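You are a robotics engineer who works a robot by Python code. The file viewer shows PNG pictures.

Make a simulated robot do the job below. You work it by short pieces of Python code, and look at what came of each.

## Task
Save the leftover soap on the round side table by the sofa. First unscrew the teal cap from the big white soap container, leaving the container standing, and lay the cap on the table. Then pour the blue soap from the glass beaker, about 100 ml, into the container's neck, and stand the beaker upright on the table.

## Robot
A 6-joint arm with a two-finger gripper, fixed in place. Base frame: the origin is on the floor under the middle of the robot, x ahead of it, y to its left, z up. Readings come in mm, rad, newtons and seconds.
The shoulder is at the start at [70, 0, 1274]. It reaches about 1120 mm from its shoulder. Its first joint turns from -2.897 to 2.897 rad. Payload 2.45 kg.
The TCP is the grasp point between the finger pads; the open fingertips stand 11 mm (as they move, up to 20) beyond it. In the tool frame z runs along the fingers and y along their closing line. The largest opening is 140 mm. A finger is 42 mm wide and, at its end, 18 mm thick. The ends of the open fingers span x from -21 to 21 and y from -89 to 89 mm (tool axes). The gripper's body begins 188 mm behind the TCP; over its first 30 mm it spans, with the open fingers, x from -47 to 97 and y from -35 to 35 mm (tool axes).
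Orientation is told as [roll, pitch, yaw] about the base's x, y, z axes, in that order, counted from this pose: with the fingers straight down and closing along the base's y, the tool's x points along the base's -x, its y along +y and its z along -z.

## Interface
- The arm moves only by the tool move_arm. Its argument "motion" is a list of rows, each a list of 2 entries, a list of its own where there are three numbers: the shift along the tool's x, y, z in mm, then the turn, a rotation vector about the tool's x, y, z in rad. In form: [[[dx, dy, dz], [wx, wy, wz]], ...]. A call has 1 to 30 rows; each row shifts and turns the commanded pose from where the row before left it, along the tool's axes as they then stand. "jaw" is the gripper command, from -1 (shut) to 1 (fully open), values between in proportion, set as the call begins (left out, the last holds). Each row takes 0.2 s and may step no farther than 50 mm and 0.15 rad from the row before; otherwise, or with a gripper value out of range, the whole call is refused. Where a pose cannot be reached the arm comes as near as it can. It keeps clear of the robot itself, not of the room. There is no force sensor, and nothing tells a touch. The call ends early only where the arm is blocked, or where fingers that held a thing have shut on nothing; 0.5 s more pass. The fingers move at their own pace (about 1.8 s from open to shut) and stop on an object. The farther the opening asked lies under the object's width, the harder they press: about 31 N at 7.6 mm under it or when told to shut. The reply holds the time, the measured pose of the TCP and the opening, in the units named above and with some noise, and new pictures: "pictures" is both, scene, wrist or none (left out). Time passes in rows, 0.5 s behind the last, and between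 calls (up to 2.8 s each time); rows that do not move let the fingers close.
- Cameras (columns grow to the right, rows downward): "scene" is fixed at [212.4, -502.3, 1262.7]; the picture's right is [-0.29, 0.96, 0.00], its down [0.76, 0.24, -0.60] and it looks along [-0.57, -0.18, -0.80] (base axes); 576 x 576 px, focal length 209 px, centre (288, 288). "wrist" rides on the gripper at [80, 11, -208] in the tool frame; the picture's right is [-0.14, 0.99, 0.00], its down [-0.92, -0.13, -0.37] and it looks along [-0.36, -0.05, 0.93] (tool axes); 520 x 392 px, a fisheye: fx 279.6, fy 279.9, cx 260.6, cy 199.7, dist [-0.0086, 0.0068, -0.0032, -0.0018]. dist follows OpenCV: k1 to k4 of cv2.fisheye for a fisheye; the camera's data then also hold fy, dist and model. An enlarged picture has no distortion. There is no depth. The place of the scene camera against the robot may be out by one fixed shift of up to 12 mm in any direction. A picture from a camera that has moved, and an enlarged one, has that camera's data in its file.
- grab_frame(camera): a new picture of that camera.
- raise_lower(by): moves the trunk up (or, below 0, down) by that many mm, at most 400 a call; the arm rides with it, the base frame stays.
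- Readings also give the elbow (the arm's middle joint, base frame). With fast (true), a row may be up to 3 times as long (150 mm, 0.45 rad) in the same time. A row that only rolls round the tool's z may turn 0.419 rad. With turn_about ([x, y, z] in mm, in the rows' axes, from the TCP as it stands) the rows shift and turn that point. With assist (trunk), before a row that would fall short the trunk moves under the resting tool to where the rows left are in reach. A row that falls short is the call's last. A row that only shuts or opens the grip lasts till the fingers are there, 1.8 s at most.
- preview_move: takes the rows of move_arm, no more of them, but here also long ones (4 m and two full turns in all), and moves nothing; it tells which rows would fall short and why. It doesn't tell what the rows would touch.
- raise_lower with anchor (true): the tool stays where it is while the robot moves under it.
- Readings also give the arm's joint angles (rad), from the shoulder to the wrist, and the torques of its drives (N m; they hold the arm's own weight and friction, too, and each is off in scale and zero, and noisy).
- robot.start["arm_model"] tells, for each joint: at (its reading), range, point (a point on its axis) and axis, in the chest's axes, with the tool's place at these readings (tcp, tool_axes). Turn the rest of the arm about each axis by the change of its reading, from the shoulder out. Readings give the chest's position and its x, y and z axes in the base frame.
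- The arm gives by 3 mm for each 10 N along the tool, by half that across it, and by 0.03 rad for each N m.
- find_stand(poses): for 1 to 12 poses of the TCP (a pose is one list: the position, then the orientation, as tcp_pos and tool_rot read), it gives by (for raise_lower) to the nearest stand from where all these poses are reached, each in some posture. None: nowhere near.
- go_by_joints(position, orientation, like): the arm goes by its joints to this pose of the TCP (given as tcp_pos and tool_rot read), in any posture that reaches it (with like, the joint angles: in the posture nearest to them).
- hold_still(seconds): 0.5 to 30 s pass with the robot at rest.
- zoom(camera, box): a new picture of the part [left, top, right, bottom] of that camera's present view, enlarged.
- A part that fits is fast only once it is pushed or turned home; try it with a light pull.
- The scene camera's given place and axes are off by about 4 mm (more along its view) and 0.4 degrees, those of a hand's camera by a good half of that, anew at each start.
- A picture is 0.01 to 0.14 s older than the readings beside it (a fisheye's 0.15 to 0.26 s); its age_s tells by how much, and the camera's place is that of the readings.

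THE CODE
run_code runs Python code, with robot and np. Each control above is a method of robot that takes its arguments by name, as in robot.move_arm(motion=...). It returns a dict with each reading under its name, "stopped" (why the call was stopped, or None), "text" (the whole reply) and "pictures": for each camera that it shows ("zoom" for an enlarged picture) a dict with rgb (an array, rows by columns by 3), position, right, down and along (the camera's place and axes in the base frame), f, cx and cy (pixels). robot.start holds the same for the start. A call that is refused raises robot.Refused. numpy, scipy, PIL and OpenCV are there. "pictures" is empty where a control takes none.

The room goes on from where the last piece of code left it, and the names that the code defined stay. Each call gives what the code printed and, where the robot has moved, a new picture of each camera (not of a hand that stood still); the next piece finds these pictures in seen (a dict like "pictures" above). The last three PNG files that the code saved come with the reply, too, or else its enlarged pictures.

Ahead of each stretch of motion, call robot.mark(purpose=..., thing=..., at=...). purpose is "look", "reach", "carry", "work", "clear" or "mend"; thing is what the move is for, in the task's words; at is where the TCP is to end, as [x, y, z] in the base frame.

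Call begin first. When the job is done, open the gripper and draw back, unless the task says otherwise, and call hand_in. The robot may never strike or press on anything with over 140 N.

Request:
begin()

```text
The code runs in /workdir/runs/start0.
t: 0.0
tcp_pos: [-96.0, -514.1, 1052.1]
tool_rot: [0.0, 0.0, 0.0]
grip_width: 139.8
joint angles: [1.883, 0.518, 0.0, 1.84, 0.0, 0.784, -1.883]
joint torques: [-0.28, -16.52, 0.79, -6.73, -0.05, 0.08, -0.02]
elbow: [-4.2, -227.0, 1619.4]
trunk travel left (down, up): [-84.0, 146.0]
chest position: [40.3, 0.2, 1275.1]
chest axes: [[1.0, 0.0, 0.0], [0.0, 1.0, 0.0], [0.0, 0.0, 1.0]]
at 0 s; pictures: scene, wrist
```

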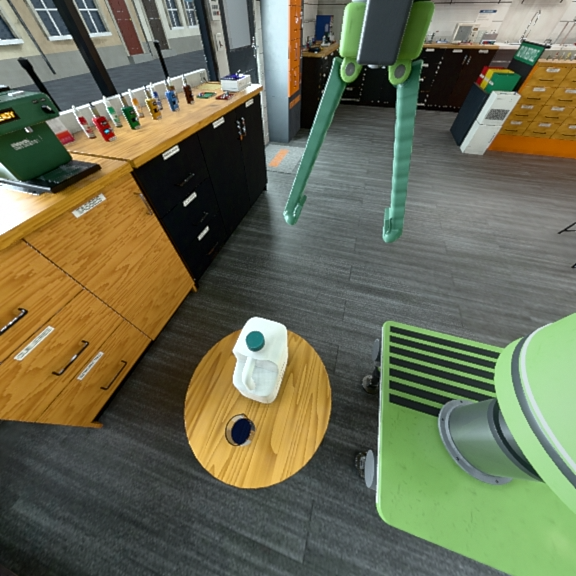

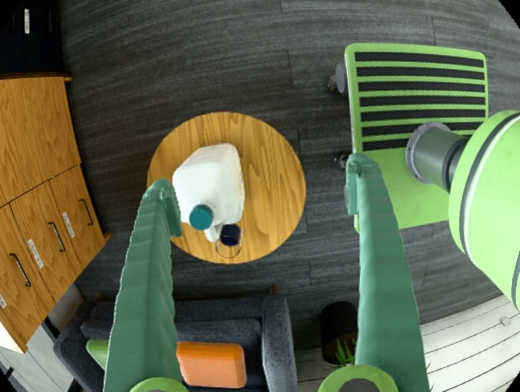

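```python
import pprint
s=robot.start
for k,v in s.items():
    if k!='pictures': pprint.pprint((k,v))
for c,p in s['pictures'].items():
    print(c,{k:(v if k!='rgb' else v.shape) for k,v in p.items()})
z1=robot.zoom(camera='scene',box=[170,305,350,495])
z2=robot.zoom(camera='wrist',box=[140,105,310,275])
for z in (z1,z2):
    print(z['text'])
    print({k:(v if k!='rgb' else v.shape) for k,v in z['pictures']['zoom'].items()})
```

```text
('stopped', None)
('text',
 't: 0.0\n'
 'tcp_pos: [-96.0, -514.1, 1052.1]\n'
 'tool_rot: [0.0, 0.0, 0.0]\n'
 'grip_width: 139.8\n'
 'joint angles: [1.883, 0.518, 0.0, 1.84, 0.0, 0.784, -1.883]\n'
 'joint torques: [-0.28, -16.52, 0.79, -6.73, -0.05, 0.08, -0.02]\n'
 'elbow: [-4.2, -227.0, 1619.4]\n'
 'trunk travel left (down, up): [-84.0, 146.0]\n'
 'chest position: [40.3, 0.2, 1275.1]\n'
 'chest axes: [[1.0, 0.0, 0.0], [0.0, 1.0, 0.0], [0.0, 0.0, 1.0]]')
('t', 0.0)
('tcp_pos', [-96.0, -514.1, 1052.1])
('tool_rot', [0.0, 0.0, 0.0])
('grip_width', 139.8)
('joint angles', [1.883, 0.518, 0.0, 1.84, 0.0, 0.784, -1.883])
('joint torques', [-0.28, -16.52, 0.79, -6.73, -0.05, 0.08, -0.02])
('elbow', [-4.2, -227.0, 1619.4])
('trunk travel left (down, up)', [-84.0, 146.0])
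('chest position', [40.3, 0.2, 1275.1])
('chest axes', [[1.0, 0.0, 0.0], [0.0, 1.0, 0.0], [0.0, 0.0, 1.0]])
('arm_model',
 {'at': [1.88356, 0.51889, 0.0, 1.8394, -0.00017, 0.7833, -1.88338],
  'axis': [[0.0, 0.0, -1.0],
           [0.9515, -0.3077, 0.0],
           [0.0, 0.0, 0.0],
           [0.9515, -0.3077, 0.0],
           [-0.2172, -0.6714, -0.7086],
           [0.9515, -0.3076, -0.0001],
           [-0.0001, 0.0, -1.0]],
  'point': [[30.0, 0.0, -175.0],
            [30.0, 0.0, 0.0],
            [11.0, -58.9, 108.4],
            [-44.2, -229.4, 341.4],
            [-79.6, -338.9, 282.6],
            [-136.3, -514.2, 97.5],
            [-136.3, -514.2, 27.5]],
  'range': [[-2.86234, 2.86234],
            [-1.46608, 2.05949],
            [0.0, 0.0],
            [0.03491, 2.56563],
            [-2.86234, 2.86234],
            [-2.00713, 2.00713],
            [-3.00197, 3.00197]],
  'slides': [False, False, False, False, False, False, False],
  'tcp': [-136.4, -514.2, -222.5],
  'tool_axes': [[-1.0, 0.0, 0.0001], [0.0, 1.0, 0.0], [-0.0001, 0.0, -1.0]]})
scene {'position': array([ 212.4, -502.3, 1262.7]), 'right': array([-0.2947,  0.9556,  0.    ]), 'down': array([ 0.7639,  0.2356, -0.6009]), 'along': array([-0.5742, -0.1771, -0.7994]), 'f': 209.3, 'cx': 288.0, 'cy': 288.0, 'age_s': 0.046, 'rgb': (576, 576, 3)}
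wrist {'position': array([-177.6, -502.9, 1259.7]), 'right': array([ 0.1359,  0.9907, -0.0016]), 'down': array([ 0.9213, -0.1258,  0.368 ]), 'along': array([ 0.3643, -0.0515, -0.9298]), 'f': 279.6, 'cx': 260.6, 'cy': 199.7, 'fy': 279.9, 'dist': array([-0.0086,  0.0068, -0.0032, -0.0018]), 'model': 'fisheye', 'age_s': 0.252, 'rgb': (392, 520, 3)}
3.03 times; it has an f, cx and cy of its own
{'position': array([ 212.4, -502.3, 1262.7]), 'right': array([-0.2947,  0.9556,  0.    ]), 'down': array([ 0.7639,  0.2356, -0.6009]), 'along': array([-0.5742, -0.1771, -0.7994]), 'f': 634.4, 'cx': 372.9, 'cy': -51.5, 'age_s': 0.046, 'rgb': (576, 576, 3)}
2.76 times; it has an f, cx and cy of its own
{'position': array([-177.6, -502.9, 1259.7]), 'right': array([ 0.1359,  0.9907, -0.0016]), 'down': array([ 0.9213, -0.1258,  0.368 ]), 'along': array([ 0.3643, -0.0515, -0.9298]), 'f': 772.4, 'cx': 374.0, 'cy': 291.5, 'age_s': 0.252, 'rgb': (520, 520, 3)}
at 0 s; pictures: 002_zoom.png, 003_zoom.png
```

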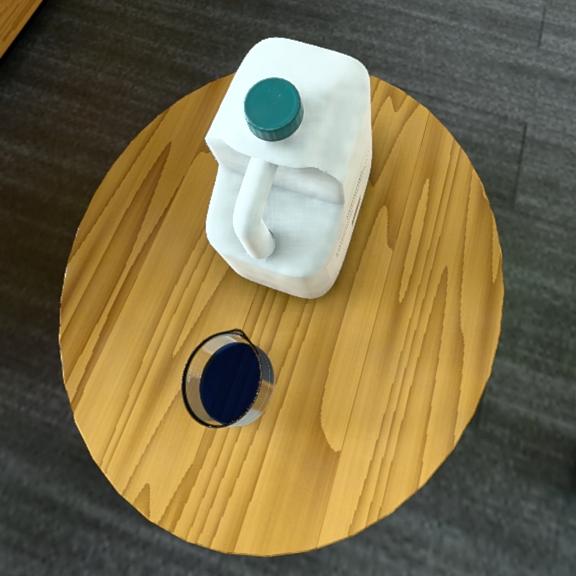

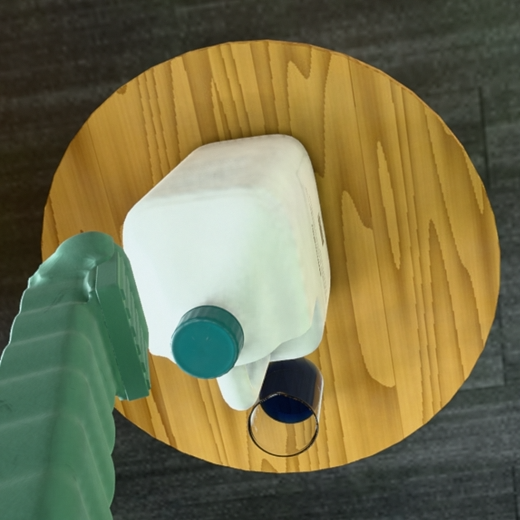

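```python
from PIL import Image, ImageDraw
import cv2
Z={}
def zoom(cam,box,name):
    z=robot.zoom(camera=cam,box=box)['pictures']['zoom']; Z[name]=z; return z
Z['s_all']=z1['pictures']['zoom'];Z['w_all']=z2['pictures']['zoom']
zoom('scene',[225,310,295,380],'s_cap')
zoom('wrist',[180,190,250,260],'w_cap')
zoom('scene',[210,398,275,463],'s_bk')
for n in ('s_cap','w_cap','s_bk'):
    print({k:(v if k!='rgb' else v.shape) for k,v in Z[n].items()})
```

```text
{'position': array([ 212.4, -502.3, 1262.7]), 'right': array([-0.2947,  0.9556,  0.    ]), 'down': array([ 0.7639,  0.2356, -0.6009]), 'along': array([-0.5742, -0.1771, -0.7994]), 'f': 1722.0, 'cx': 518.4, 'cy': -181.0, 'age_s': 0.046, 'rgb': (576, 576, 3)}
{'position': array([-177.6, -502.9, 1259.7]), 'right': array([ 0.1359,  0.9907, -0.0016]), 'down': array([ 0.9213, -0.1258,  0.368 ]), 'along': array([ 0.3643, -0.0515, -0.9298]), 'f': 1939.8, 'cx': 589.0, 'cy': 75.7, 'age_s': 0.252, 'rgb': (520, 520, 3)}
{'position': array([ 212.4, -502.3, 1262.7]), 'right': array([-0.2947,  0.9556,  0.    ]), 'down': array([ 0.7639,  0.2356, -0.6009]), 'along': array([-0.5742, -0.1771, -0.7994]), 'f': 1854.4, 'cx': 691.2, 'cy': -974.8, 'age_s': 0.046, 'rgb': (576, 576, 3)}
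at 0 s; pictures: 004_zoom.png, 005_zoom.png, 006_zoom.png
```

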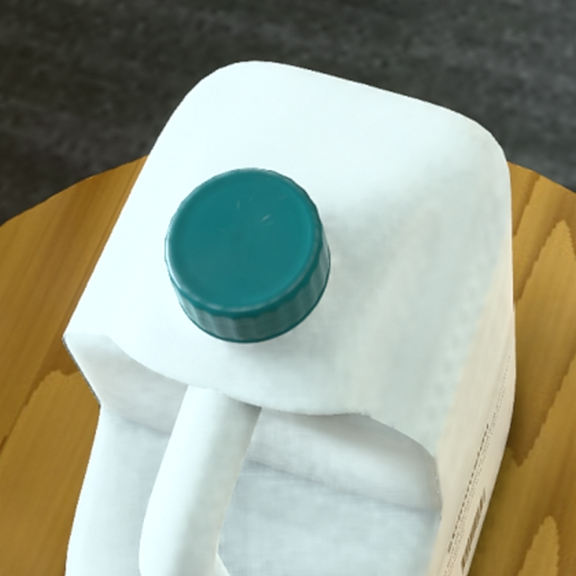

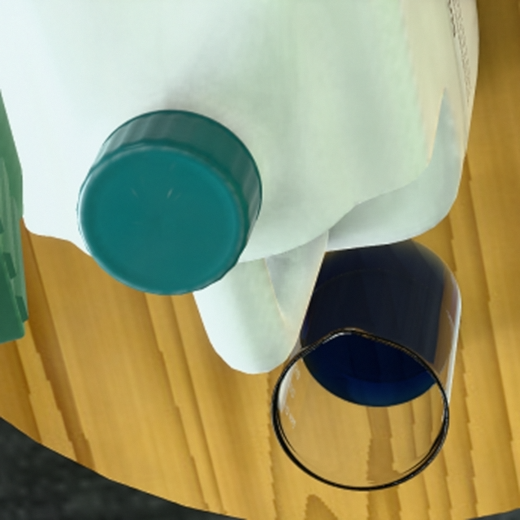

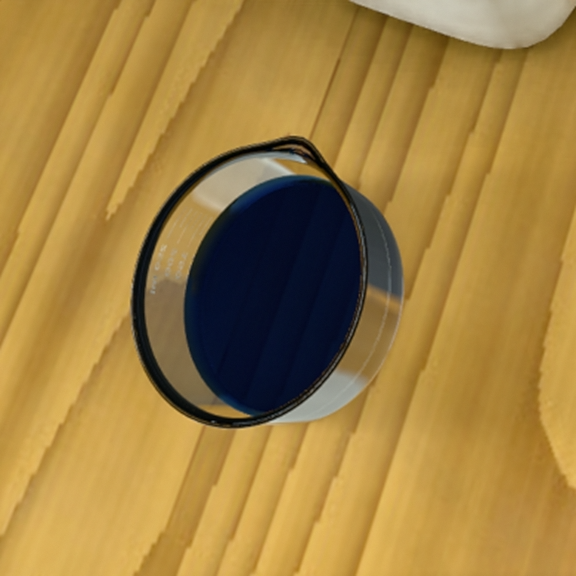

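```python
from scipy.optimize import least_squares
from scipy.spatial.transform import Rotation as Rot
def ray(p,u,v):
    if p.get('model')=='fisheye':
        K=np.array([[p['f'],0,p['cx']],[0,p['fy'],p['cy']],[0,0,1]])
        x,y=cv2.fisheye.undistortPoints(np.array([[[u,v]]],float),K,np.array(p['dist'])).ravel()
    else:
        x=(u-p['cx'])/p['f'];y=(v-p['cy'])/p['f']
    d=x*p['right']+y*p['down']+p['along'];return np.array(p['position']),d/np.linalg.norm(d)
def proj(p,X):
    X=np.atleast_2d(X)-p['position']
    c=np.stack([X@p['right'],X@p['down'],X@p['along']],1)
    if p.get('model')=='fisheye':
        r=np.hypot(c[:,0],c[:,1]);th=np.arctan2(r,c[:,2]);k=p['dist']
        td=th*(1+k[0]*th**2+k[1]*th**4+k[2]*th**6+k[3]*th**8)
        return np.stack([p['cx']+p['f']*td*c[:,0]/r,p['cy']+p['fy']*td*c[:,1]/r],1)
    return np.stack([p['cx']+p['f']*c[:,0]/c[:,2],p['cy']+p['f']*c[:,1]/c[:,2]],1)
def tri(*rs):
    A=np.zeros((3,3));b=np.zeros(3)
    for o,d in rs:
        M=np.eye(3)-np.outer(d,d);A+=M;b+=M@o
    X=np.linalg.solve(A,b)
    return X,[round(float(np.linalg.norm(np.cross(X-o,d))),1) for o,d in rs]
def onz(p,u,v,z):
    o,d=ray(p,u,v);return o+d*(z-o[2])/d[2]
np.set_printoptions(precision=3,suppress=True)
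print('cap top',tri(ray(Z['s_cap'],244,241),ray(Z['w_cap'],162,218)))
print('scratch',tri(ray(Z['s_cap'],266,219),ray(Z['w_cap'],169,194)))
print('spout',tri(ray(Z['s_bk'],301,138),ray(Z['w_cap'],347,329)))
def fitcirc(pts):
    pts=np.array(pts);A=np.c_[2*pts[:,0],2*pts[:,1],np.ones(len(pts))];b=(pts[:,:2]**2).sum(1)
    c=np.linalg.lstsq(A,b,rcond=None)[0];r=np.sqrt(c[2]+c[0]**2+c[1]**2)
    return c[0],c[1],r,np.std(np.hypot(pts[:,0]-c[0],pts[:,1]-c[1]))
tab_s=[(60,320),(80,218),(130,140),(200,87),(410,96),(470,165),(505,283),(480,420),(400,514),(268,556),(150,519),(85,435)]
tab_w=[(42,250),(70,142),(150,68),(265,40),(390,78),(470,158),(500,258),(465,380),(380,452),(275,472),(170,447)]
rim_s=[(132,305),(147,235),(190,175),(240,148),(352,198),(369,265),(352,338),(305,402),(230,429),(165,397)]
rim_w=[(272,412),(283,370),(415,352),(451,412),(430,463),(362,491),(295,463)]
cap_s=[(166,250),(185,200),(250,169),(300,186),(322,232),(300,286),(236,314),(187,296)]
cap_w=[(78,215),(100,166),(160,142),(220,167),(246,220),(222,272),(165,295),(105,271)]
for nm,a,ca,b,cb,zs in [('table',tab_s,'s_all',tab_w,'w_all',range(440,600,20)),('rim',rim_s,'s_bk',rim_w,'w_cap',range(560,680,10)),('cap',cap_s,'s_cap',cap_w,'w_cap',range(720,820,10))]:
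    for z in zs:
        print(nm,z,np.array(fitcirc([onz(Z[ca],*q,z) for q in a])),np.array(fitcirc([onz(Z[cb],*q,z) for q in b])))
```

```text
cap top (array([  37.124, -646.979,  776.507]), [5.0, 5.0])
scratch (array([  29.412, -642.854,  778.474]), [5.0, 5.0])
spout (array([ 180.77 , -645.381,  583.463]), [4.3, 4.3])
table 440 [  91.851 -647.358  258.316    2.845] [ 114.216 -661.31   258.999    0.731]
table 460 [  94.782 -643.832  252.036    2.776] [ 107.096 -657.445  252.68     0.713]
table 480 [  97.712 -640.305  245.756    2.706] [  99.975 -653.58   246.36     0.696]
table 500 [ 100.643 -636.779  239.477    2.637] [  92.855 -649.715  240.041    0.678]
table 520 [ 103.574 -633.252  233.197    2.568] [  85.735 -645.85   233.722    0.66 ]
table 540 [ 106.504 -629.726  226.917    2.499] [  78.615 -641.985  227.402    0.642]
table 560 [ 109.435 -626.2    220.637    2.43 ] [  71.495 -638.12   221.083    0.624]
table 580 [ 112.365 -622.673  214.358    2.361] [  64.375 -634.255  214.763    0.606]
rim 560 [ 220.    -644.749   36.829    0.182] [ 233.772 -656.412   37.44     0.317]
rim 570 [ 219.892 -642.721   36.305    0.18 ] [ 227.893 -654.218   36.905    0.312]
rim 580 [ 219.784 -640.694   35.781    0.177] [ 222.014 -652.024   36.37     0.308]
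rim 590 [ 219.675 -638.667   35.257    0.175] [ 216.134 -649.83    35.835    0.303]
rim 600 [ 219.567 -636.64    34.733    0.172] [ 210.255 -647.636   35.3      0.299]
rim 610 [ 219.459 -634.613   34.209    0.169] [ 204.376 -645.442   34.765    0.294]
rim 620 [ 219.351 -632.586   33.684    0.167] [ 198.497 -643.249   34.23     0.29 ]
rim 630 [ 219.243 -630.558   33.16     0.164] [ 192.617 -641.055   33.694    0.285]
rim 640 [ 219.135 -628.531   32.636    0.162] [ 186.738 -638.861   33.159    0.281]
rim 650 [ 219.027 -626.504   32.112    0.159] [ 180.859 -636.667   32.624    0.276]
rim 660 [ 218.918 -624.477   31.588    0.156] [ 174.98  -634.473   32.089    0.272]
rim 670 [ 218.81  -622.45    31.064    0.154] [ 169.1   -632.279   31.554    0.267]
cap 720 [  16.955 -658.173   25.669    0.141] [  63.33  -669.763   25.817    0.45 ]
cap 730 [  20.556 -655.3     25.196    0.139] [  58.865 -666.671   25.338    0.442]
cap 740 [  24.157 -652.428   24.723    0.136] [  54.401 -663.579   24.86     0.434]
cap 750 [  27.759 -649.556   24.25     0.133] [  49.937 -660.487   24.381    0.425]
cap 760 [  31.36  -646.684   23.777    0.131] [  45.473 -657.395   23.903    0.417]
cap 770 [  34.961 -643.812   23.304    0.128] [  41.009 -654.304   23.425    0.408]
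cap 780 [  38.563 -640.94    22.831    0.126] [  36.545 -651.212   22.946    0.4  ]
cap 790 [  42.164 -638.067   22.358    0.123] [  32.081 -648.12    22.468    0.392]
cap 800 [  45.765 -635.195   21.885    0.12 ] [  27.616 -645.028   21.99     0.383]
cap 810 [  49.367 -632.323   21.412    0.118] [  23.152 -641.937   21.511    0.375]
at 0 s; pictures: none, as the robot has not moved
```

```python
zoom('scene',[270,130,420,280],'s_f')
zoom('wrist',[125,165,215,255],'w_f1')
zoom('wrist',[320,140,410,230],'w_f2')
T=np.array(s['tcp_pos'])
for n in ('s_f','w_f1','w_f2'):
    print(n)
    for sy in (-1,1):
        print(proj(Z[n],[T+[0,sy*70,0],T+[0,sy*70,-11],T+[0,sy*89,-11],T+[21,sy*70,0],T+[-21,sy*70,0]]).round().tolist())
```

```text
s_f
[[97.0, 320.0], [97.0, 341.0], [57.0, 334.0], [84.0, 347.0], [110.0, 295.0]]
[[420.0, 378.0], [411.0, 399.0], [458.0, 408.0], [418.0, 409.0], [423.0, 349.0]]
w_f1
[[324.0, 257.0], [343.0, 231.0], [234.0, 245.0], [355.0, 371.0], [291.0, 136.0]]
[[1194.0, 147.0], [1174.0, 125.0], [1291.0, 110.0], [1197.0, 268.0], [1191.0, 17.0]]
w_f2
[[-697.0, 393.0], [-679.0, 368.0], [-783.0, 382.0], [-667.0, 502.0], [-728.0, 277.0]]
[[135.0, 288.0], [117.0, 267.0], [228.0, 252.0], [138.0, 403.0], [133.0, 164.0]]
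at 0 s; pictures: 007_zoom.png, 008_zoom.png, 009_zoom.png
```

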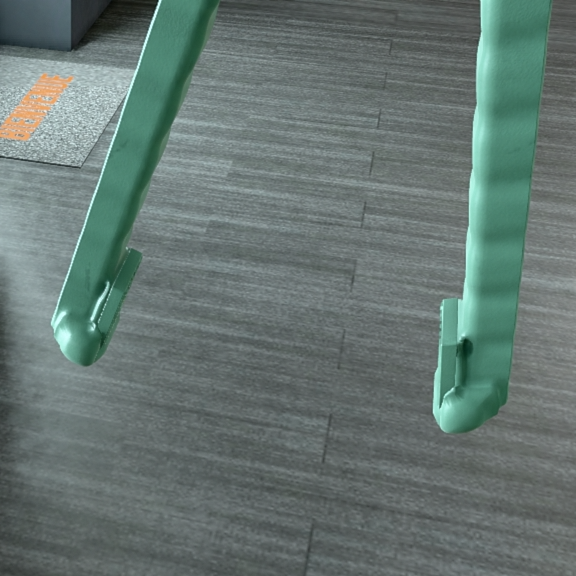

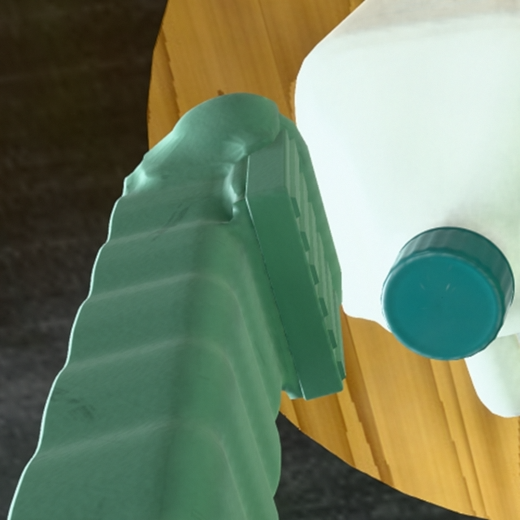

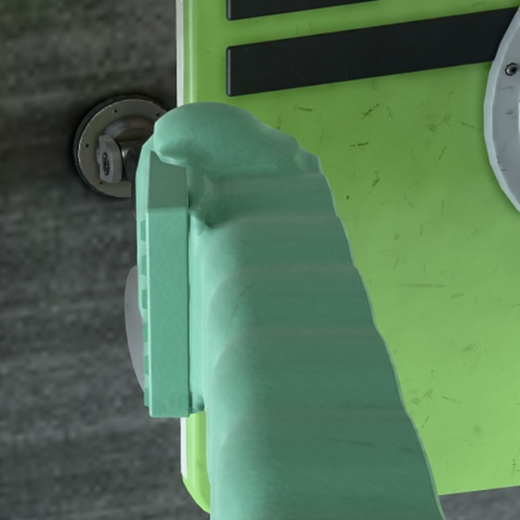

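```python
AM=s['arm_model'];R0=np.diag([-1.,1,-1])
def Rof(rpy): return Rot.from_euler('xyz',rpy).as_matrix()@R0
def rpyof(R): return Rot.from_matrix(R@R0.T).as_euler('xyz')
def rv(w): return Rot.from_rotvec(w).as_matrix()
def Rz(a): return rv([0,0,a])
AX=np.array(AM['axis']);PT=np.array(AM['point']);Q0=np.array(AM['at']);RG=np.array(AM['range'])
def fk(q,chest,full=False):
    R=np.eye(3);t=np.zeros(3);pts=[]
    for i in range(7):
        pts.append(R@PT[i]+t+chest)
        if i==2: continue
        a=AX[i]/np.linalg.norm(AX[i]);Ri=rv(a*(q[i]-Q0[i]));ti=PT[i]-Ri@PT[i]
        t=R@ti+t;R=R@Ri
    p=R@np.array(AM['tcp'])+t+chest;Rt=R@np.array(AM['tool_axes']).T
    return (p,Rt,pts) if full else (p,Rt)
IDX=[0,1,3,4,5,6]
def ik(p,R,q0,chest):
    def f(x):
        q=np.zeros(7);q[IDX]=x;pp,RR=fk(q,chest)
        return np.r_[(pp-p)/300,Rot.from_matrix(RR@R.T).as_rotvec()]
    x0=np.clip(np.array(q0)[IDX],RG[IDX,0]+1e-3,RG[IDX,1]-1e-3)
    r=least_squares(f,x0,bounds=(RG[IDX,0],RG[IDX,1]))
    q=np.zeros(7);q[IDX]=r.x;return q,np.linalg.norm(r.fun)*300
SOFF=np.array([0,-10.5,0.])
def sc(p):
    q=dict(p);q['position']=np.array(p['position'])+SOFF;return q
cap=tri(ray(sc(Z['s_cap']),244,241),ray(Z['w_cap'],162,218));print(cap)
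cap=cap[0]
def circ(c,r,n=90,R=np.eye(3)):
    a=np.linspace(0,2*np.pi,n);return np.array(c)+np.c_[r*np.cos(a),r*np.sin(a),0*a]@R.T
def overlay(p,curves,name,scale=1):
    im=Image.fromarray(p['rgb']).resize((p['rgb'].shape[1]*scale,p['rgb'].shape[0]*scale),Image.BICUBIC);d=ImageDraw.Draw(im)
    for c,col in curves:
        for u,v in proj(p,c)*scale: d.ellipse([u-.8,v-.8,u+.8,v+.8],fill=col)
    if name: im.save(name)
    return im
cs=[(circ(cap,23),'red'),(circ(cap-[0,0,20],24),'yellow')]
a=overlay(sc(Z['s_cap']),cs,None);b=overlay(Z['w_cap'],cs,None)
im=Image.new('RGB',(576+520,576));im.paste(a,(0,0));im.paste(b,(576,0));im.save('o.png')
chest=np.array(s['chest position'])
print(ik(cap,Rof([0,0,-4.5]),[1.6,.8,0,1.5,0,.8,2.8],chest))
print(onz(sc(Z['s_all']),318,297,482),onz(sc(Z['s_all']),250,282,482),onz(Z['w_all'],290,136,482),onz(Z['w_all'],210,143,482))
```

```text
(array([  37.707, -652.297,  776.333]), [0.1, 0.1])
(array([ 1.621,  1.198,  0.   ,  1.339, -0.   ,  0.605,  2.879]), np.float64(3.01145101909438e-12))
[ 123.196 -602.912  482.   ] [ 131.528 -679.66   482.   ] [ -50.495 -606.66   482.   ] [ -54.502 -687.693  482.   ]
at 0 s; pictures: o.png
```

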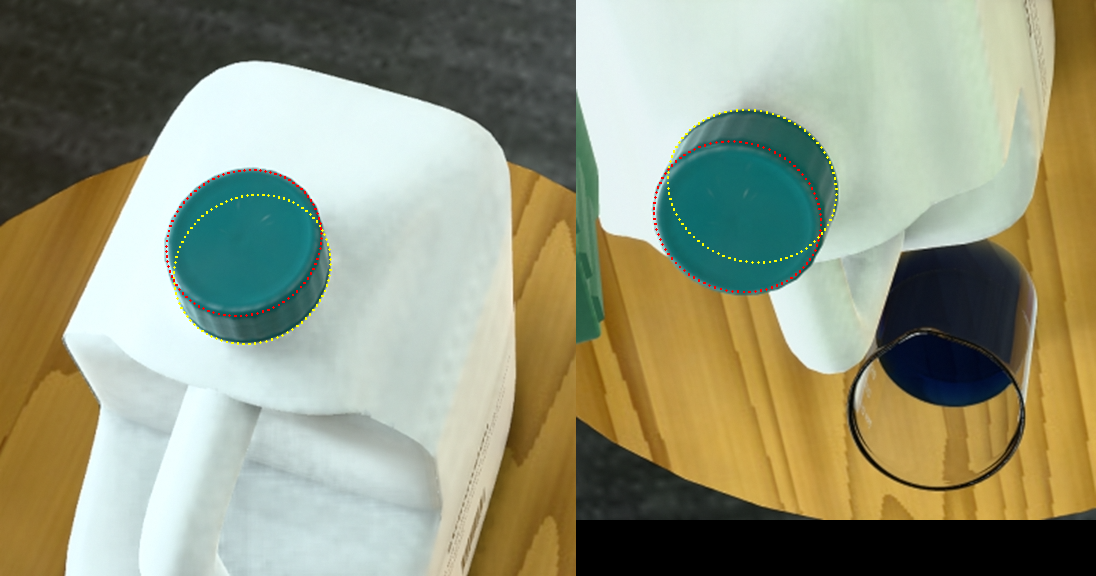

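```python
CMD={'p':np.array([-96.0,-514.1,1052.3]),'R':Rof([0,0,0])}
LAST=s
def rows_for(poses,p=None,R=None):
    p=CMD['p'] if p is None else p;R=CMD['R'] if R is None else R;rows=[]
    for pp,RR in poses:
        rows.append([(R.T@(pp-p)).tolist(),Rot.from_matrix(R.T@RR).as_rotvec().round(7).tolist()]);p,R=pp,RR
    return rows
def show(r):
    print('stopped',r['stopped'],'t',r['t'],'tcp',r['tcp_pos'],'rot',r['tool_rot'],'grip',r['grip_width'])
    print(' q',r['joint angles'],'tau',r['joint torques'],'chest',r['chest position'])
    print(' err',np.array(r['tcp_pos'])-CMD['p'],Rot.from_matrix(Rof(r['tool_rot'])@CMD['R'].T).as_rotvec())
def run(poses,**kw):
    global LAST
    r=robot.move_arm(motion=rows_for(poses),**kw)
    CMD['p'],CMD['R']=np.array(poses[-1][0]),poses[-1][1]
    LAST=r;show(r)
    if r['stopped'] or 'short' in r['text']: print(r['text'])
    return r
def ease(n,k=0.25):
    t=(np.arange(n)+.5)/n;v=np.minimum(1,np.minimum(t,1-t)/k);return np.cumsum(v)/v.sum()
def line(p,R,n,k=.25):
    p0,Ra=CMD['p'],CMD['R'];w=Rot.from_matrix(R@Ra.T).as_rotvec()
    return [(p0+(np.array(p)-p0)*u,rv(w*u)@Ra) for u in ease(n,k)]
YAW0=-4.56
pre=np.array([37.7,-652.3,835.])
robot.mark(purpose='reach',thing='teal cap',at=[37.7,-652.3,777])
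poses=[(CMD['p']+(pre-CMD['p'])*u,Rof([0,0,YAW0*u])) for u in ease(20,.2)]
print(robot.preview_move(motion=rows_for(poses))['text'])
try:
    r=run(poses,jaw=0.2)
except robot.Refused as e:
    print('refused',e)
```

```text
every row is in reach
refused row 3 steps farther than a row can; nothing moved
at 0 s; pictures: scene, wrist
```

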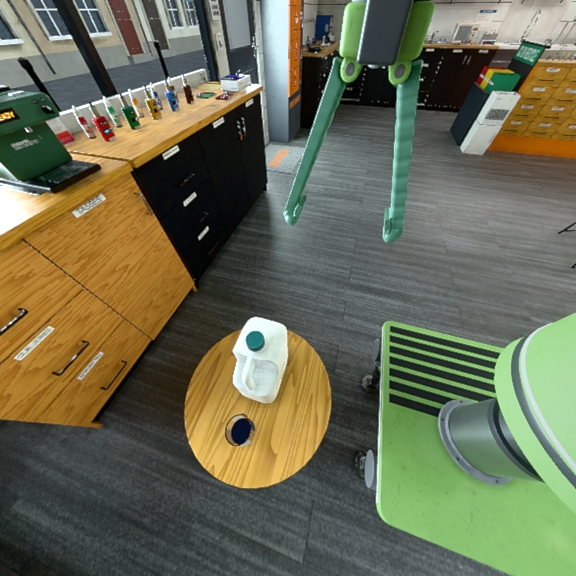

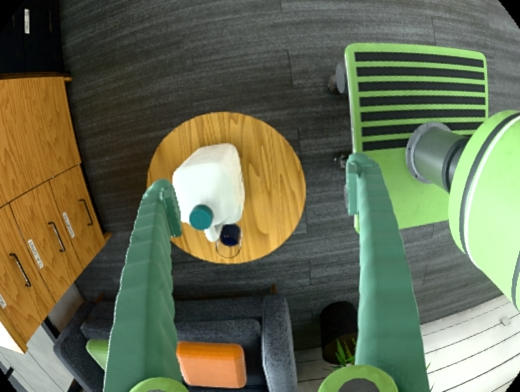

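```python
poses=[(CMD['p']+(pre-CMD['p'])*u,Rof([0,0,-0.1495*(i+1)])) for i,u in enumerate(ease(30,.15))]
r=run(poses,jaw=0.2)
w=robot.grab_frame(camera='wrist')['pictures']['wrist']
def zoom_at(cam,X,half,name):
    p=robot.grab_frame(camera=cam)['pictures'][cam]
    if cam=='scene': p=sc(p)
    u,v=proj(p,X)[0]
    return zoom(cam,[int(u-half),int(v-half),int(u-half)+2*half,int(v-half)+2*half],name)
zoom_at('wrist',cap,45,'w_cap2');zoom_at('scene',cap+[0,0,30],45,'s_cap2');
```

```text
stopped None t 6.5 tcp [37.3, -651.5, 835.7] rot [-0.006, 0.0, 1.792] grip 84.1
 q [1.623, 1.08, 0.0, 1.407, 0.009, 0.654, 2.862] tau [-0.01, -22.71, 0.45, -5.37, 0.03, -0.02, -0.03] chest [40.3, 0.1, 1275.1]
 err [-0.4  0.8  0.7] [ 0.001 -0.006 -0.006]
at 6 s; pictures: scene, wrist, 016_zoom.png, 018_zoom.png
```

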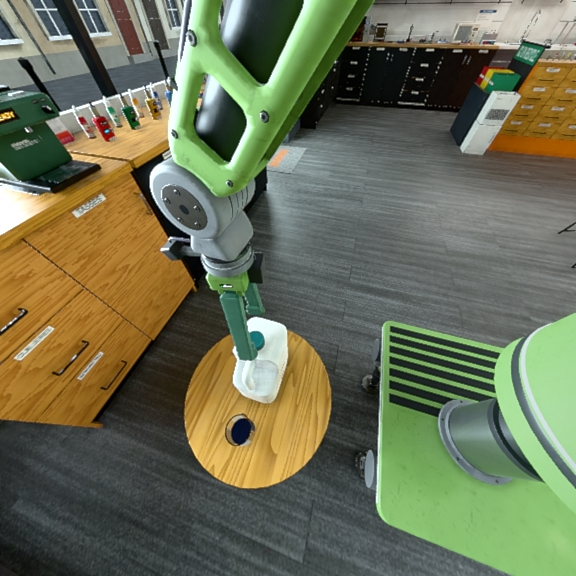

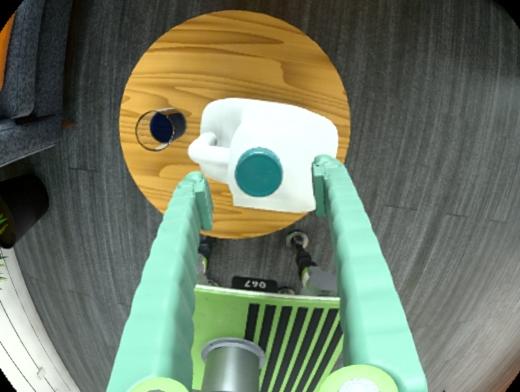

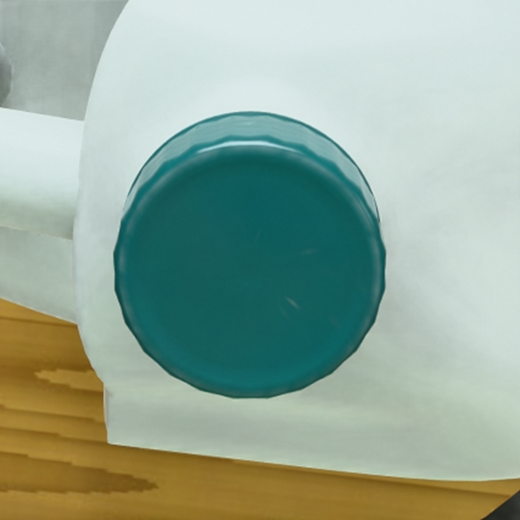

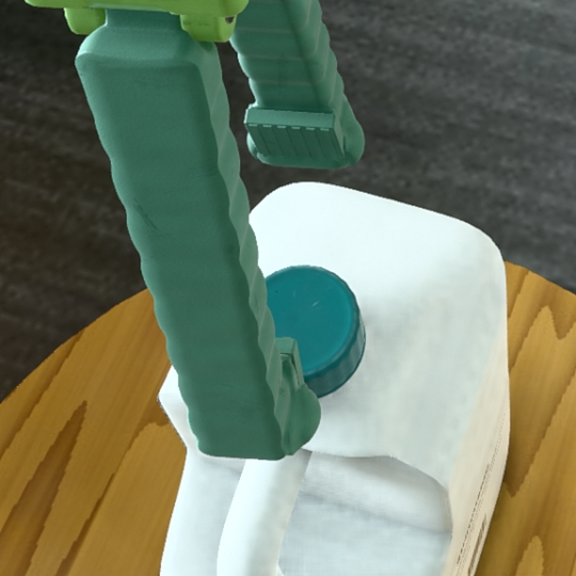

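```python
zoom_at('wrist',[220,-650,545],42,'w_bk2')
zoom('wrist',[110,5,360,255],'w_all2')
Z['w_full2']=robot.grab_frame(camera='wrist')['pictures']['wrist']
print(tri(ray(Z['w_cap2'],250,269),ray(Z['w_cap'],162,218)))
print(tri(ray(Z['w_cap2'],250,269),ray(sc(Z['s_cap']),244,241)))
print('scratch',tri(ray(Z['w_cap2'],292,304),ray(Z['w_cap'],169,194)),tri(ray(Z['w_cap2'],292,304),ray(sc(Z['s_cap']),266,219)))
print(onz(Z['w_cap2'],250,269,776.3))
Rm=Rof(LAST['tool_rot']);Tm=np.array(LAST['tcp_pos'])
def pads(T,R,w,z0=-20,z1=18):
    o=[]
    for sy in (-1,1):
        for a,b in [((-21,z0),(21,z0)),((21,z0),(21,z1)),((21,z1),(-21,z1)),((-21,z1),(-21,z0))]:
            for u in np.linspace(0,1,12):
                x,z=np.array(a)*(1-u)+np.array(b)*u;o.append(T+R@[x,sy*w/2,z])
    return np.array(o)
zoom('wrist',[170,110,350,290],'w_p2')
cs=[(circ(cap,23),'red'),(circ(cap-[0,0,20],24),'yellow'),(pads(Tm,Rm,84),'magenta')]
def side(ims,name):
    im=Image.new('RGB',(sum(i.width for i in ims),max(i.height for i in ims)));x=0
    for i in ims: im.paste(i,(x,0));x+=i.width
    im.save(name)
side([overlay(Z['w_cap2'],cs,None),overlay(sc(Z['s_cap2']),cs,None),overlay(Z['w_p2'],cs,None)],'o.png')
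bk=np.array([220,-651,583.])
cs=[(circ(bk,36),'red'),(circ([220,-651,483],35),'yellow'),(circ([99,-652,483],245.5,200),'red')]
side([overlay(Z['w_bk2'],cs,None),overlay(Z['w_all2'],cs,None)],'o2.png')
```

```text
(array([  38.909, -652.241,  775.019]), [0.7, 0.7])
(array([  38.914, -652.231,  777.916]), [0.7, 0.7])
scratch (array([  30.814, -647.613,  778.267]), [1.0, 1.0]) (array([  31.369, -647.608,  780.96 ]), [0.4, 0.4])
[  39.496 -652.148  776.3  ]
at 6 s; pictures: o.png, o2.png
```

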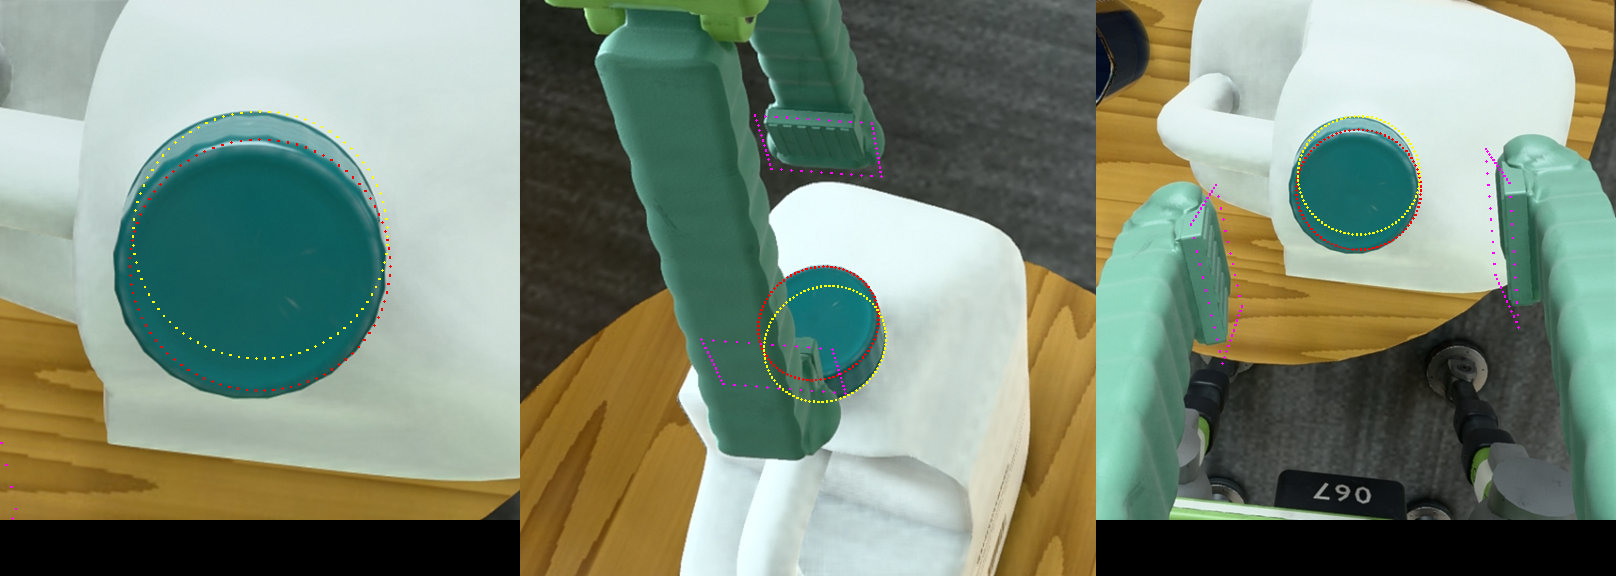

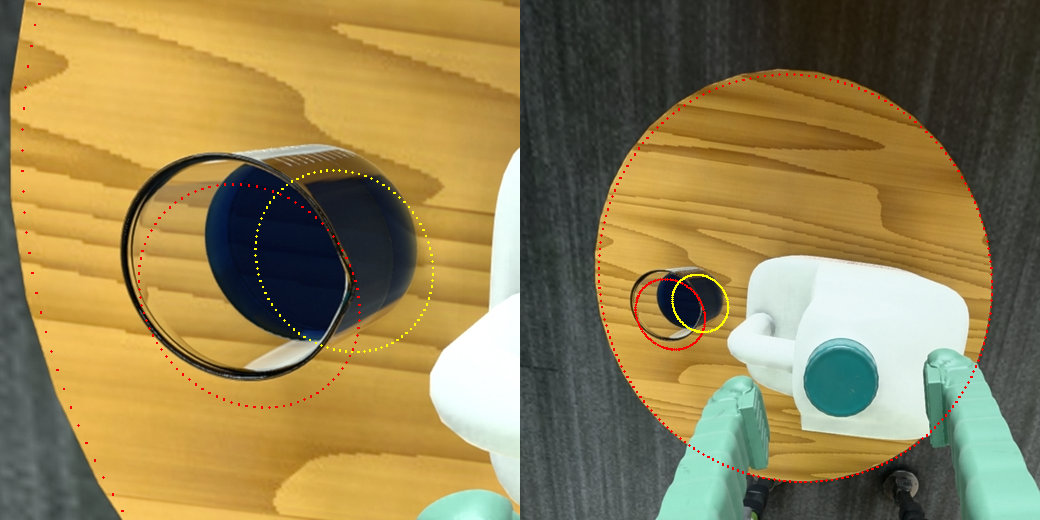

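```python
LAST=robot.hold_still(seconds=0.5);show(LAST)
zoom_at('wrist',cap,45,'w_cap2')
zoom_at('wrist',[220,-650,545],42,'w_bk2')
zoom('wrist',[110,5,360,255],'w_all2')
print(Z['w_cap2']['age_s'])
cs=[(circ(cap,23),'red'),(circ(cap-[0,0,20],24),'yellow'),(circ(bk,36),'red'),(circ([220,-651,483],35),'yellow'),(circ([99,-652,483],245.5,200),'red')]
side([overlay(Z[n],cs,None) for n in ('w_cap2','w_bk2','w_all2')],'o.png')
```

```text
stopped None t 7.0 tcp [37.3, -651.4, 835.9] rot [-0.004, 0.001, 1.797] grip 84.1
 q [1.623, 1.079, 0.0, 1.407, 0.009, 0.654, 2.859] tau [0.09, -22.32, 0.58, -5.85, -0.04, 0.06, -0.03] chest [40.3, 0.2, 1275.1]
 err [-0.4  0.9  0.9] [-0.    -0.004 -0.001]
0.237
at 7 s; pictures: scene, wrist, o.png
```

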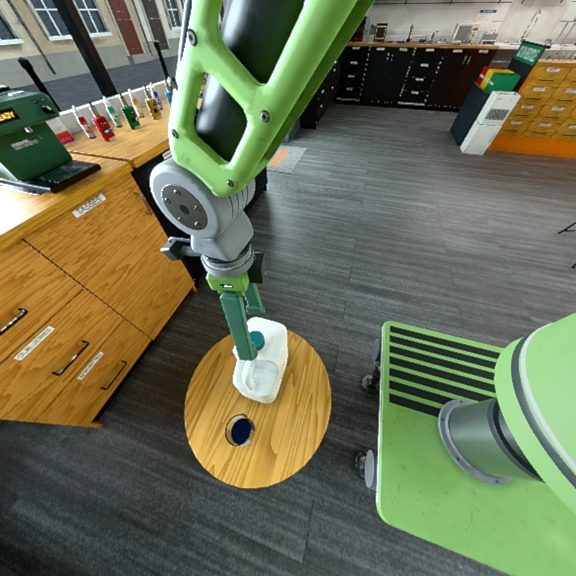

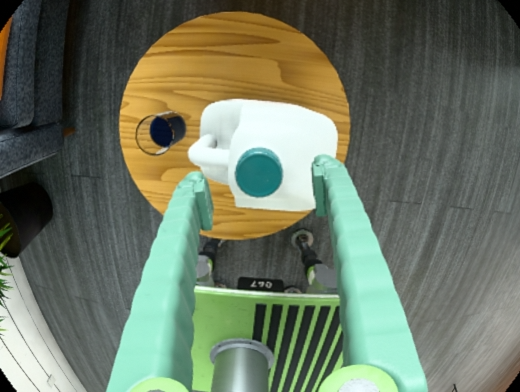

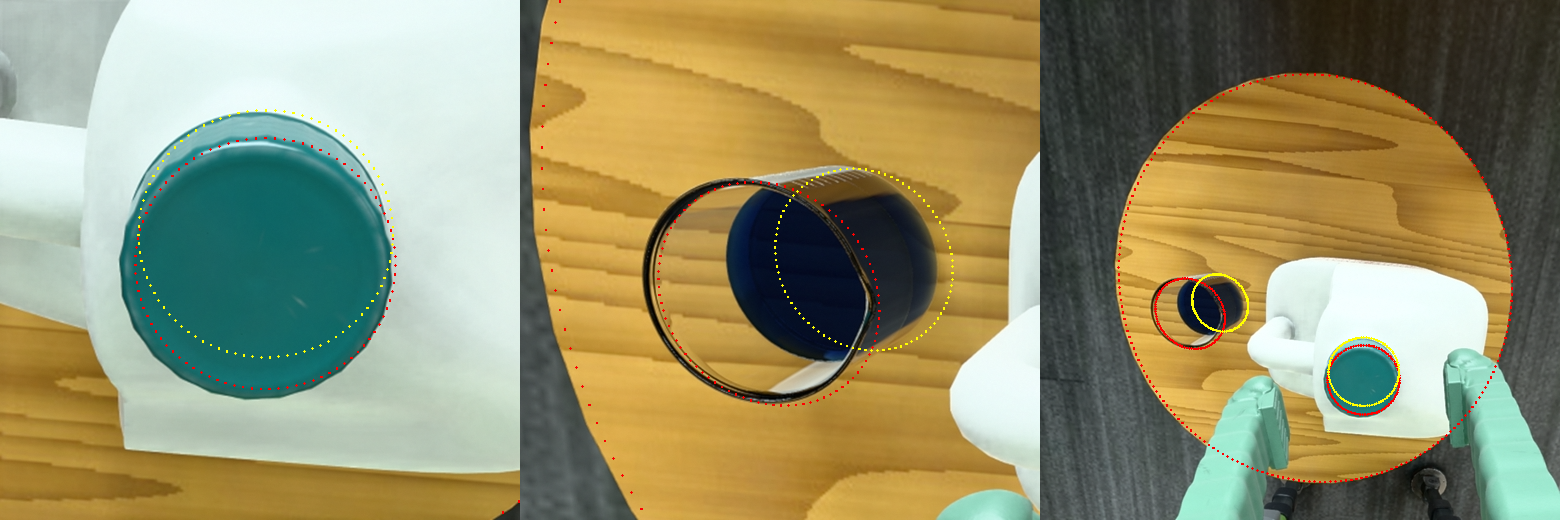

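```python
def contour(mask,step=8):
    cs,_=cv2.findContours(mask.astype(np.uint8),cv2.RETR_EXTERNAL,cv2.CHAIN_APPROX_NONE)
    c=max(cs,key=cv2.contourArea)[:,0,:].astype(float)+.5
    m=c.mean(0);c=c+.5*(c-m)/np.linalg.norm(c-m,axis=1)[:,None]
    return c[::step]
def teal(p):
    a=cv2.GaussianBlur(p['rgb'],(3,3),0).astype(int);return (a[...,1]-a[...,0]>28)&(a[...,2]-a[...,0]>28)&(a[...,0]<150)
capc={n:contour(teal(Z[n])) for n in ('s_cap','w_cap','w_cap2')}
def wood(p):
    a=cv2.GaussianBlur(p['rgb'],(3,3),0).astype(int);return (a[...,0]-a[...,2]>55)
tabc={}
for n in ('s_all','w_all','w_all2'):
    c=contour(wood(Z[n]),12);p=sc(Z[n]) if n[0]=='s' else Z[n]
    X=np.array([onz(p,*q,483) for q in c]);ok=abs(np.hypot(X[:,0]-99,X[:,1]+652)-246)<7
    tabc[n]=c[ok];print(n,ok.sum())
rim_w2=[(123,275),(140,218),(175,188),(215,178),(270,192),(315,232),(320,368),(250,403),(190,387),(143,340)]
rimc={'s_bk':np.array(rim_s),'w_cap':np.array(rim_w),'w_bk2':np.array(rim_w2)}
view={'s_cap':'s','s_all':'s','s_bk':'s','w_cap':0,'w_all':0,'w_cap2':1,'w_all2':1,'w_bk2':1}
VP={0:(np.array(s['tcp_pos']),Rof(s['tool_rot'])),1:(np.array(LAST['tcp_pos']),Rof(LAST['tool_rot']))}
def adj(p,dt,dw):
    q=dict(p);R=rv(dw);q['position']=p['position']+dt
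    for k in ('right','down','along'): q[k]=R@p[k]
    return q
def rays(p,c):
    d=np.outer((c[:,0]-p['cx'])/p['f'],p['right'])+np.outer((c[:,1]-p['cy'])/p['f'],p['down'])+p['along'];return d
def cylres(p,c,cx,cy,zs,rs):
    d=rays(p,c);o=p['position'];out=[]
    for z,r in zip(zs,rs):
        X=o+d*((z-o[2])/d[:,2])[:,None];out.append(np.hypot(X[:,0]-cx,X[:,1]-cy)-r)
    return np.min(out,0)
def cam(n,x):
    v=view[n]
    if v=='s': return adj(Z[n],x[0:3],x[3:6]/1000)
    R=VP[v][1];return adj(Z[n],R@x[6:9],(R@x[9:12]+x[12+3*v:15+3*v])/1000)
def res(x):
    o=[x[0:3]/8,x[3:6]/5,x[6:9]/2,x[9:12]/3,x[12:18]/1.5]
    c=x[18:23];t=x[23:27];b=x[27:31]
    for n,pts in capc.items(): o.append(cylres(cam(n,x),pts,c[0],c[1],np.linspace(c[2],c[2]-c[4],12),[c[3]]*12)/.25*np.sqrt(8/len(pts)))
    for n,pts in tabc.items(): o.append(cylres(cam(n,x),pts,t[0],t[1],[t[2]],[t[3]])/1*np.sqrt(8/len(pts)))
    for n,pts in rimc.items(): o.append(cylres(cam(n,x),pts,b[0],b[1],[b[2]],[b[3]])/.5)
    return np.concatenate(o)
x0=np.r_[SOFF,np.zeros(15),38,-652,776,24,19,99,-652,483,245,220,-651,583,36]
sol=least_squares(res,x0,loss='soft_l1');X1=sol.x;sd=np.sqrt(np.diag(np.linalg.inv(sol.jac.T@sol.jac)))
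for nm,sl in [('scene',slice(0,6)),('wrist',slice(6,12)),('noise',slice(12,18)),('cap',slice(18,23)),('table',slice(23,27)),('rim',slice(27,31))]: print(nm,X1[sl],sd[sl])
print(sol.cost)
```

```text
s_all 100
w_all 94
w_all2 70
scene [-1.932 -7.966  2.965 -2.126  0.396 -1.674] [2.566 1.54  2.404 2.357 3.066 3.531]
wrist [-8.31  -1.763  0.173 -2.571  1.488 -0.244] [2.175 0.754 1.962 1.703 2.36  2.705]
noise [ 0.717  0.327  0.266  0.023 -0.159 -0.202] [1.66  1.481 1.451 1.448 1.444 1.451]
cap [  38.909 -647.634  790.249   22.694   21.672] [0.68  1.1   3.312 0.234 0.712]
table [  97.972 -647.205  503.505  238.567] [1.296 1.386 4.245 1.457]
rim [ 217.197 -646.852  599.329   34.894] [1.736 1.298 3.871 0.277]
42.76293358920944
at 7 s; pictures: none, as the robot has not moved
```

```python
def drawpts(p,c):
    im=Image.fromarray(p['rgb']);d=ImageDraw.Draw(im)
    for u,v in c: d.ellipse([u-1.3,v-1.3,u+.3,v+.3],fill='red')
    return im
side([drawpts(Z[n],capc[n]) for n in capc],'o.png')
side([drawpts(Z[n],tabc[n]) for n in tabc],'o2.png')
for n,pts in capc.items():
    p=cam(n,x0)
    for zt in (776,790):
        r_=least_squares(lambda c:cylres(p,pts,c[0],c[1],np.linspace(zt,zt-c[3],12),[c[2]]*12),[38,-652,24,19],loss='soft_l1',f_scale=.2)
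        print(n,zt,r_.x,np.std(r_.fun))
for n,pts in tabc.items():
    print(n,np.array(fitcirc([onz(cam(n,x0),*q,483) for q in pts])))
for n,pts in rimc.items():
    print(n,np.array(fitcirc([onz(cam(n,x0),*q,583) for q in pts])))
for v,n in ((0,'w_cap'),(1,'w_cap2')):
    print(VP[v][1].T@(Z[n]['position']-VP[v][0]),VP[v][1].T@Z[n]['along'],VP[v][1].T@Z[n]['right'],Z[n]['f'])
```

```text
s_cap 776 [  37.21  -652.61    23.142   22.851] 0.496493005871162
s_cap 790 [  42.249 -648.59    22.475   22.201] 0.4819937493597484
w_cap 776 [  38.258 -652.234   23.352   22.469] 0.598134655327814
w_cap 790 [  32.012 -647.913   22.674   21.829] 0.5806374199424639
w_cap2 776 [  39.342 -651.443   24.197   21.222] 0.1781267925332502
w_cap2 790 [  39.57  -655.574   22.929   20.113] 0.16877689862731832
s_all [  97.897 -651.171  243.924    0.437]
w_all [  98.887 -652.598  245.734    0.78 ]
w_all2 [ 101.6   -651.638  247.637    0.366]
s_bk [ 219.751 -650.586   35.624    0.176]
w_cap [ 220.25  -651.366   36.209    0.306]
w_bk2 [ 225.429 -651.637   35.792    0.318]
[  81.6   11.2 -207.6] [-0.364 -0.051  0.93 ] [-0.136  0.991  0.002] 1939.8
[  78.533   10.63  -207.266] [-0.363 -0.051  0.93 ] [-0.137  0.991  0.001] 1566.6
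at 7 s; pictures: o.png, o2.png
```

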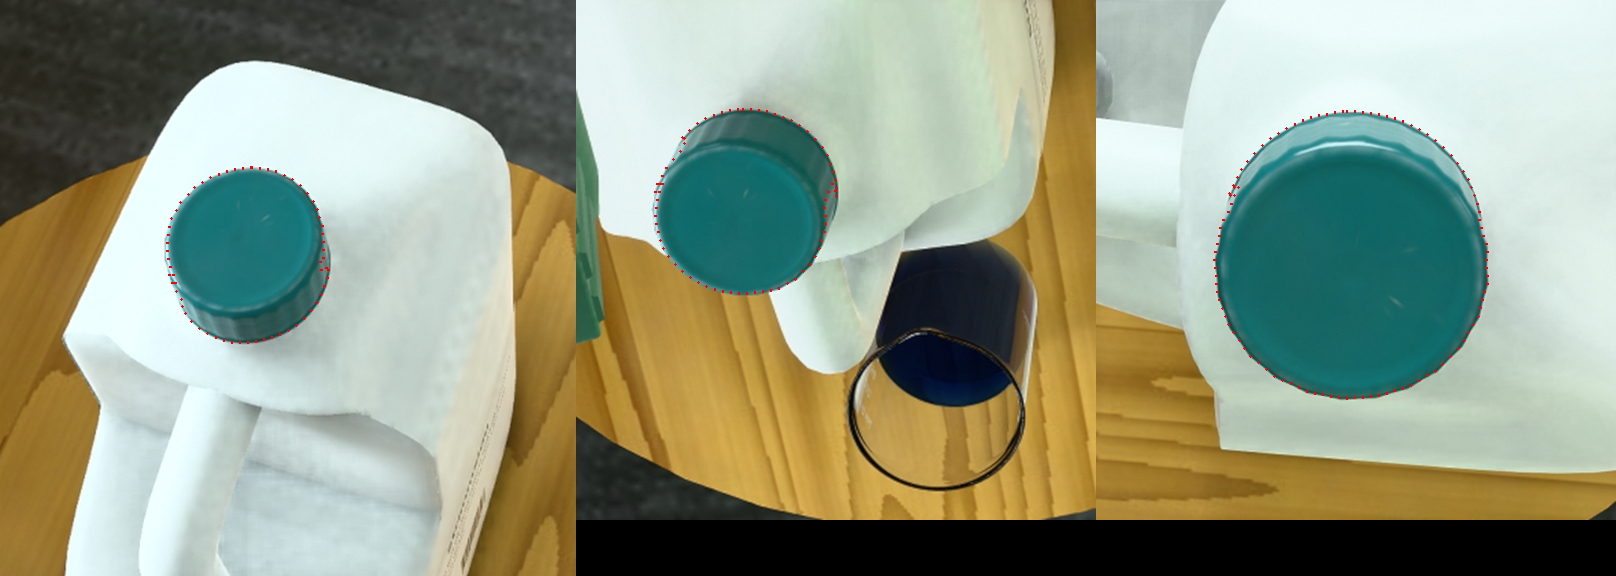

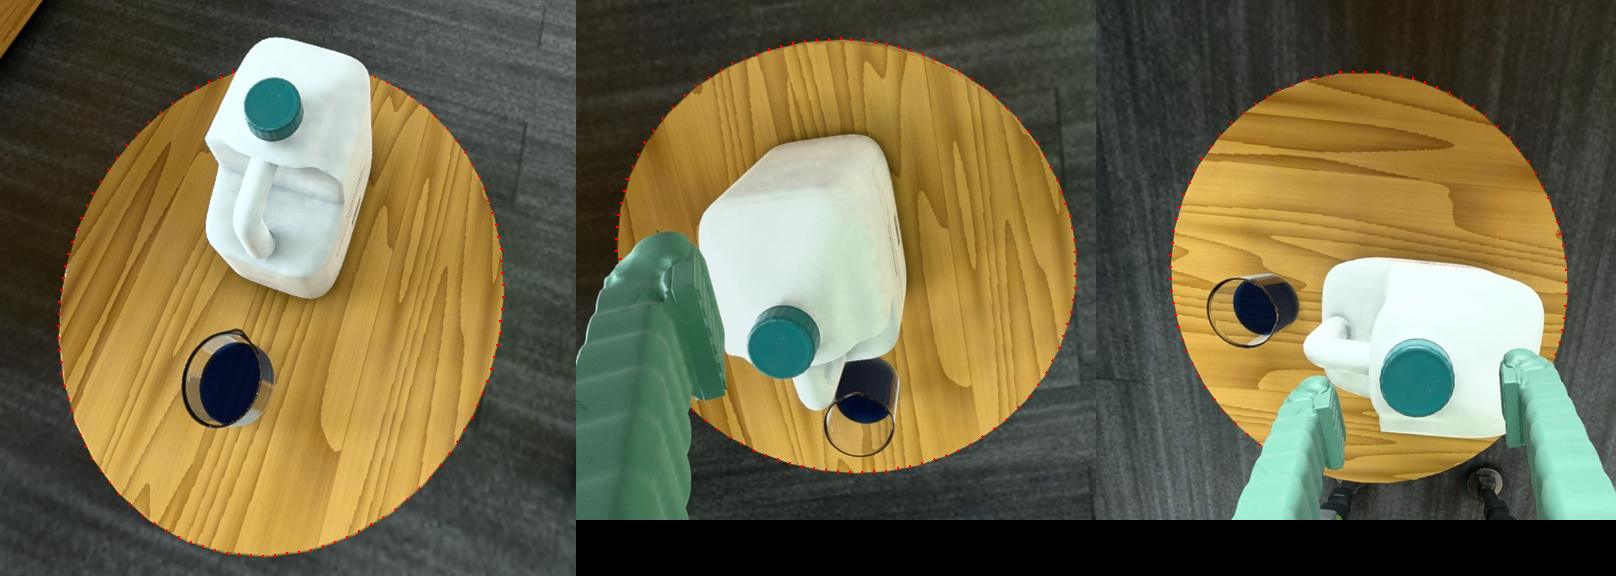

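```python
from scipy.ndimage import map_coordinates, gaussian_filter1d
def refine(p,c,rng=9,ch=0,sign=1):
    m=c.mean(0);img=p['rgb'][...,ch].astype(float);out=[]
    hull=cv2.convexHull(c.astype(np.float32))[:,0,:]
    hull=np.vstack([hull,hull[:1]]);L=np.r_[0,np.cumsum(np.linalg.norm(np.diff(hull,axis=0),axis=1))]
    u=np.linspace(0,L[-1],70,endpoint=False);c=np.c_[np.interp(u,L,hull[:,0]),np.interp(u,L,hull[:,1])]
    for q in c:
        d=(q-m)/np.linalg.norm(q-m);t=np.arange(-4,rng,.1);P=q+np.outer(t,d)
        v=map_coordinates(img,[P[:,1]-.5,P[:,0]-.5],order=1);bg=v[-15:].mean()
        i=np.where(v<bg-25)[0]
        if not len(i): continue
        i=i[-1];lo=v[max(0,i-20):i+1].min();j=np.where(v<(bg+lo)/2)[0][-1];out.append(P[j])
    return np.array(out)
capc={n:refine(Z[n],contour(teal(Z[n]),2)) for n in ('s_cap','w_cap','w_cap2')}
side([drawpts(Z[n],capc[n]) for n in capc],'o.png')
for n,pts in capc.items():
    p=cam(n,x0)
    for zt in (776,790):
        r_=least_squares(lambda c:cylres(p,pts,c[0],c[1],np.linspace(zt,zt-c[3],12),[c[2]]*12),[38,-652,24,19],loss='soft_l1',f_scale=.2)
        print(n,zt,r_.x,np.std(r_.fun))
sol=least_squares(res,x0);X1=sol.x;sd=np.sqrt(np.diag(np.linalg.inv(sol.jac.T@sol.jac)))
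for nm,sl in [('scene',slice(0,6)),('wrist',slice(6,12)),('noise',slice(12,18)),('cap',slice(18,23)),('table',slice(23,27)),('rim',slice(27,31))]: print(nm,X1[sl],sd[sl])
print(sol.cost)
for i in range(3):
    g=robot.grab_frame(camera='wrist');print({k:v for k,v in g.items() if k!='pictures'},g['pictures']['wrist']['position'],g['pictures']['wrist']['along'])
print(Rm.T@(Z['w_p2']['position']-Tm),Rm.T@Z['w_p2']['along'])
```

```text
s_cap 776 [  37.753 -652.328   23.737   19.985] 0.14999582634164493
s_cap 790 [  42.777 -648.314   23.053   19.411] 0.1456626447350638
w_cap 776 [  38.013 -652.062   23.94    20.775] 0.19678358140316243
w_cap 790 [  31.772 -647.744   23.247   20.173] 0.19106803437210712
w_cap2 776 [  39.359 -651.407   24.288   20.76 ] 0.15192840268415878
w_cap2 790 [  39.586 -655.54    23.015   19.674] 0.14395469917297338
scene [ 1.733 -6.558  5.056 -4.297  0.484 -2.143] [2.063 1.44  2.277 2.152 2.875 3.233]
wrist [-2.795 -1.073  0.312 -1.782 -2.167 -0.624] [1.418 0.675 1.942 1.44  1.796 2.599]
noise [ 0.161 -0.447  0.24   0.029  0.298 -0.084] [1.412 1.385 1.4   1.431 1.406 1.414]
cap [  39.191 -649.943  782.532   23.659   20.203] [0.626 0.806 2.689 0.17  0.645]
table [  99.551 -649.504  495.043  242.045] [1.171 1.191 3.796 1.206]
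rim [ 220.938 -649.171  590.803   35.471] [1.39  1.074 3.29  0.21 ]
21.401055535642012
{'stopped': None, 'text': 'taken', 'taken': ''} [  43.7 -730.3 1043.2] [-0.028  0.365 -0.93 ]
{'stopped': None, 'text': 'taken', 'taken': ''} [  43.7 -730.3 1043.2] [-0.028  0.365 -0.93 ]
{'stopped': None, 'text': 'taken', 'taken': ''} [  43.7 -730.3 1043.2] [-0.028  0.365 -0.93 ]
[  78.533   10.062 -207.364] [-0.363 -0.049  0.931]
at 7 s; pictures: o.png
```

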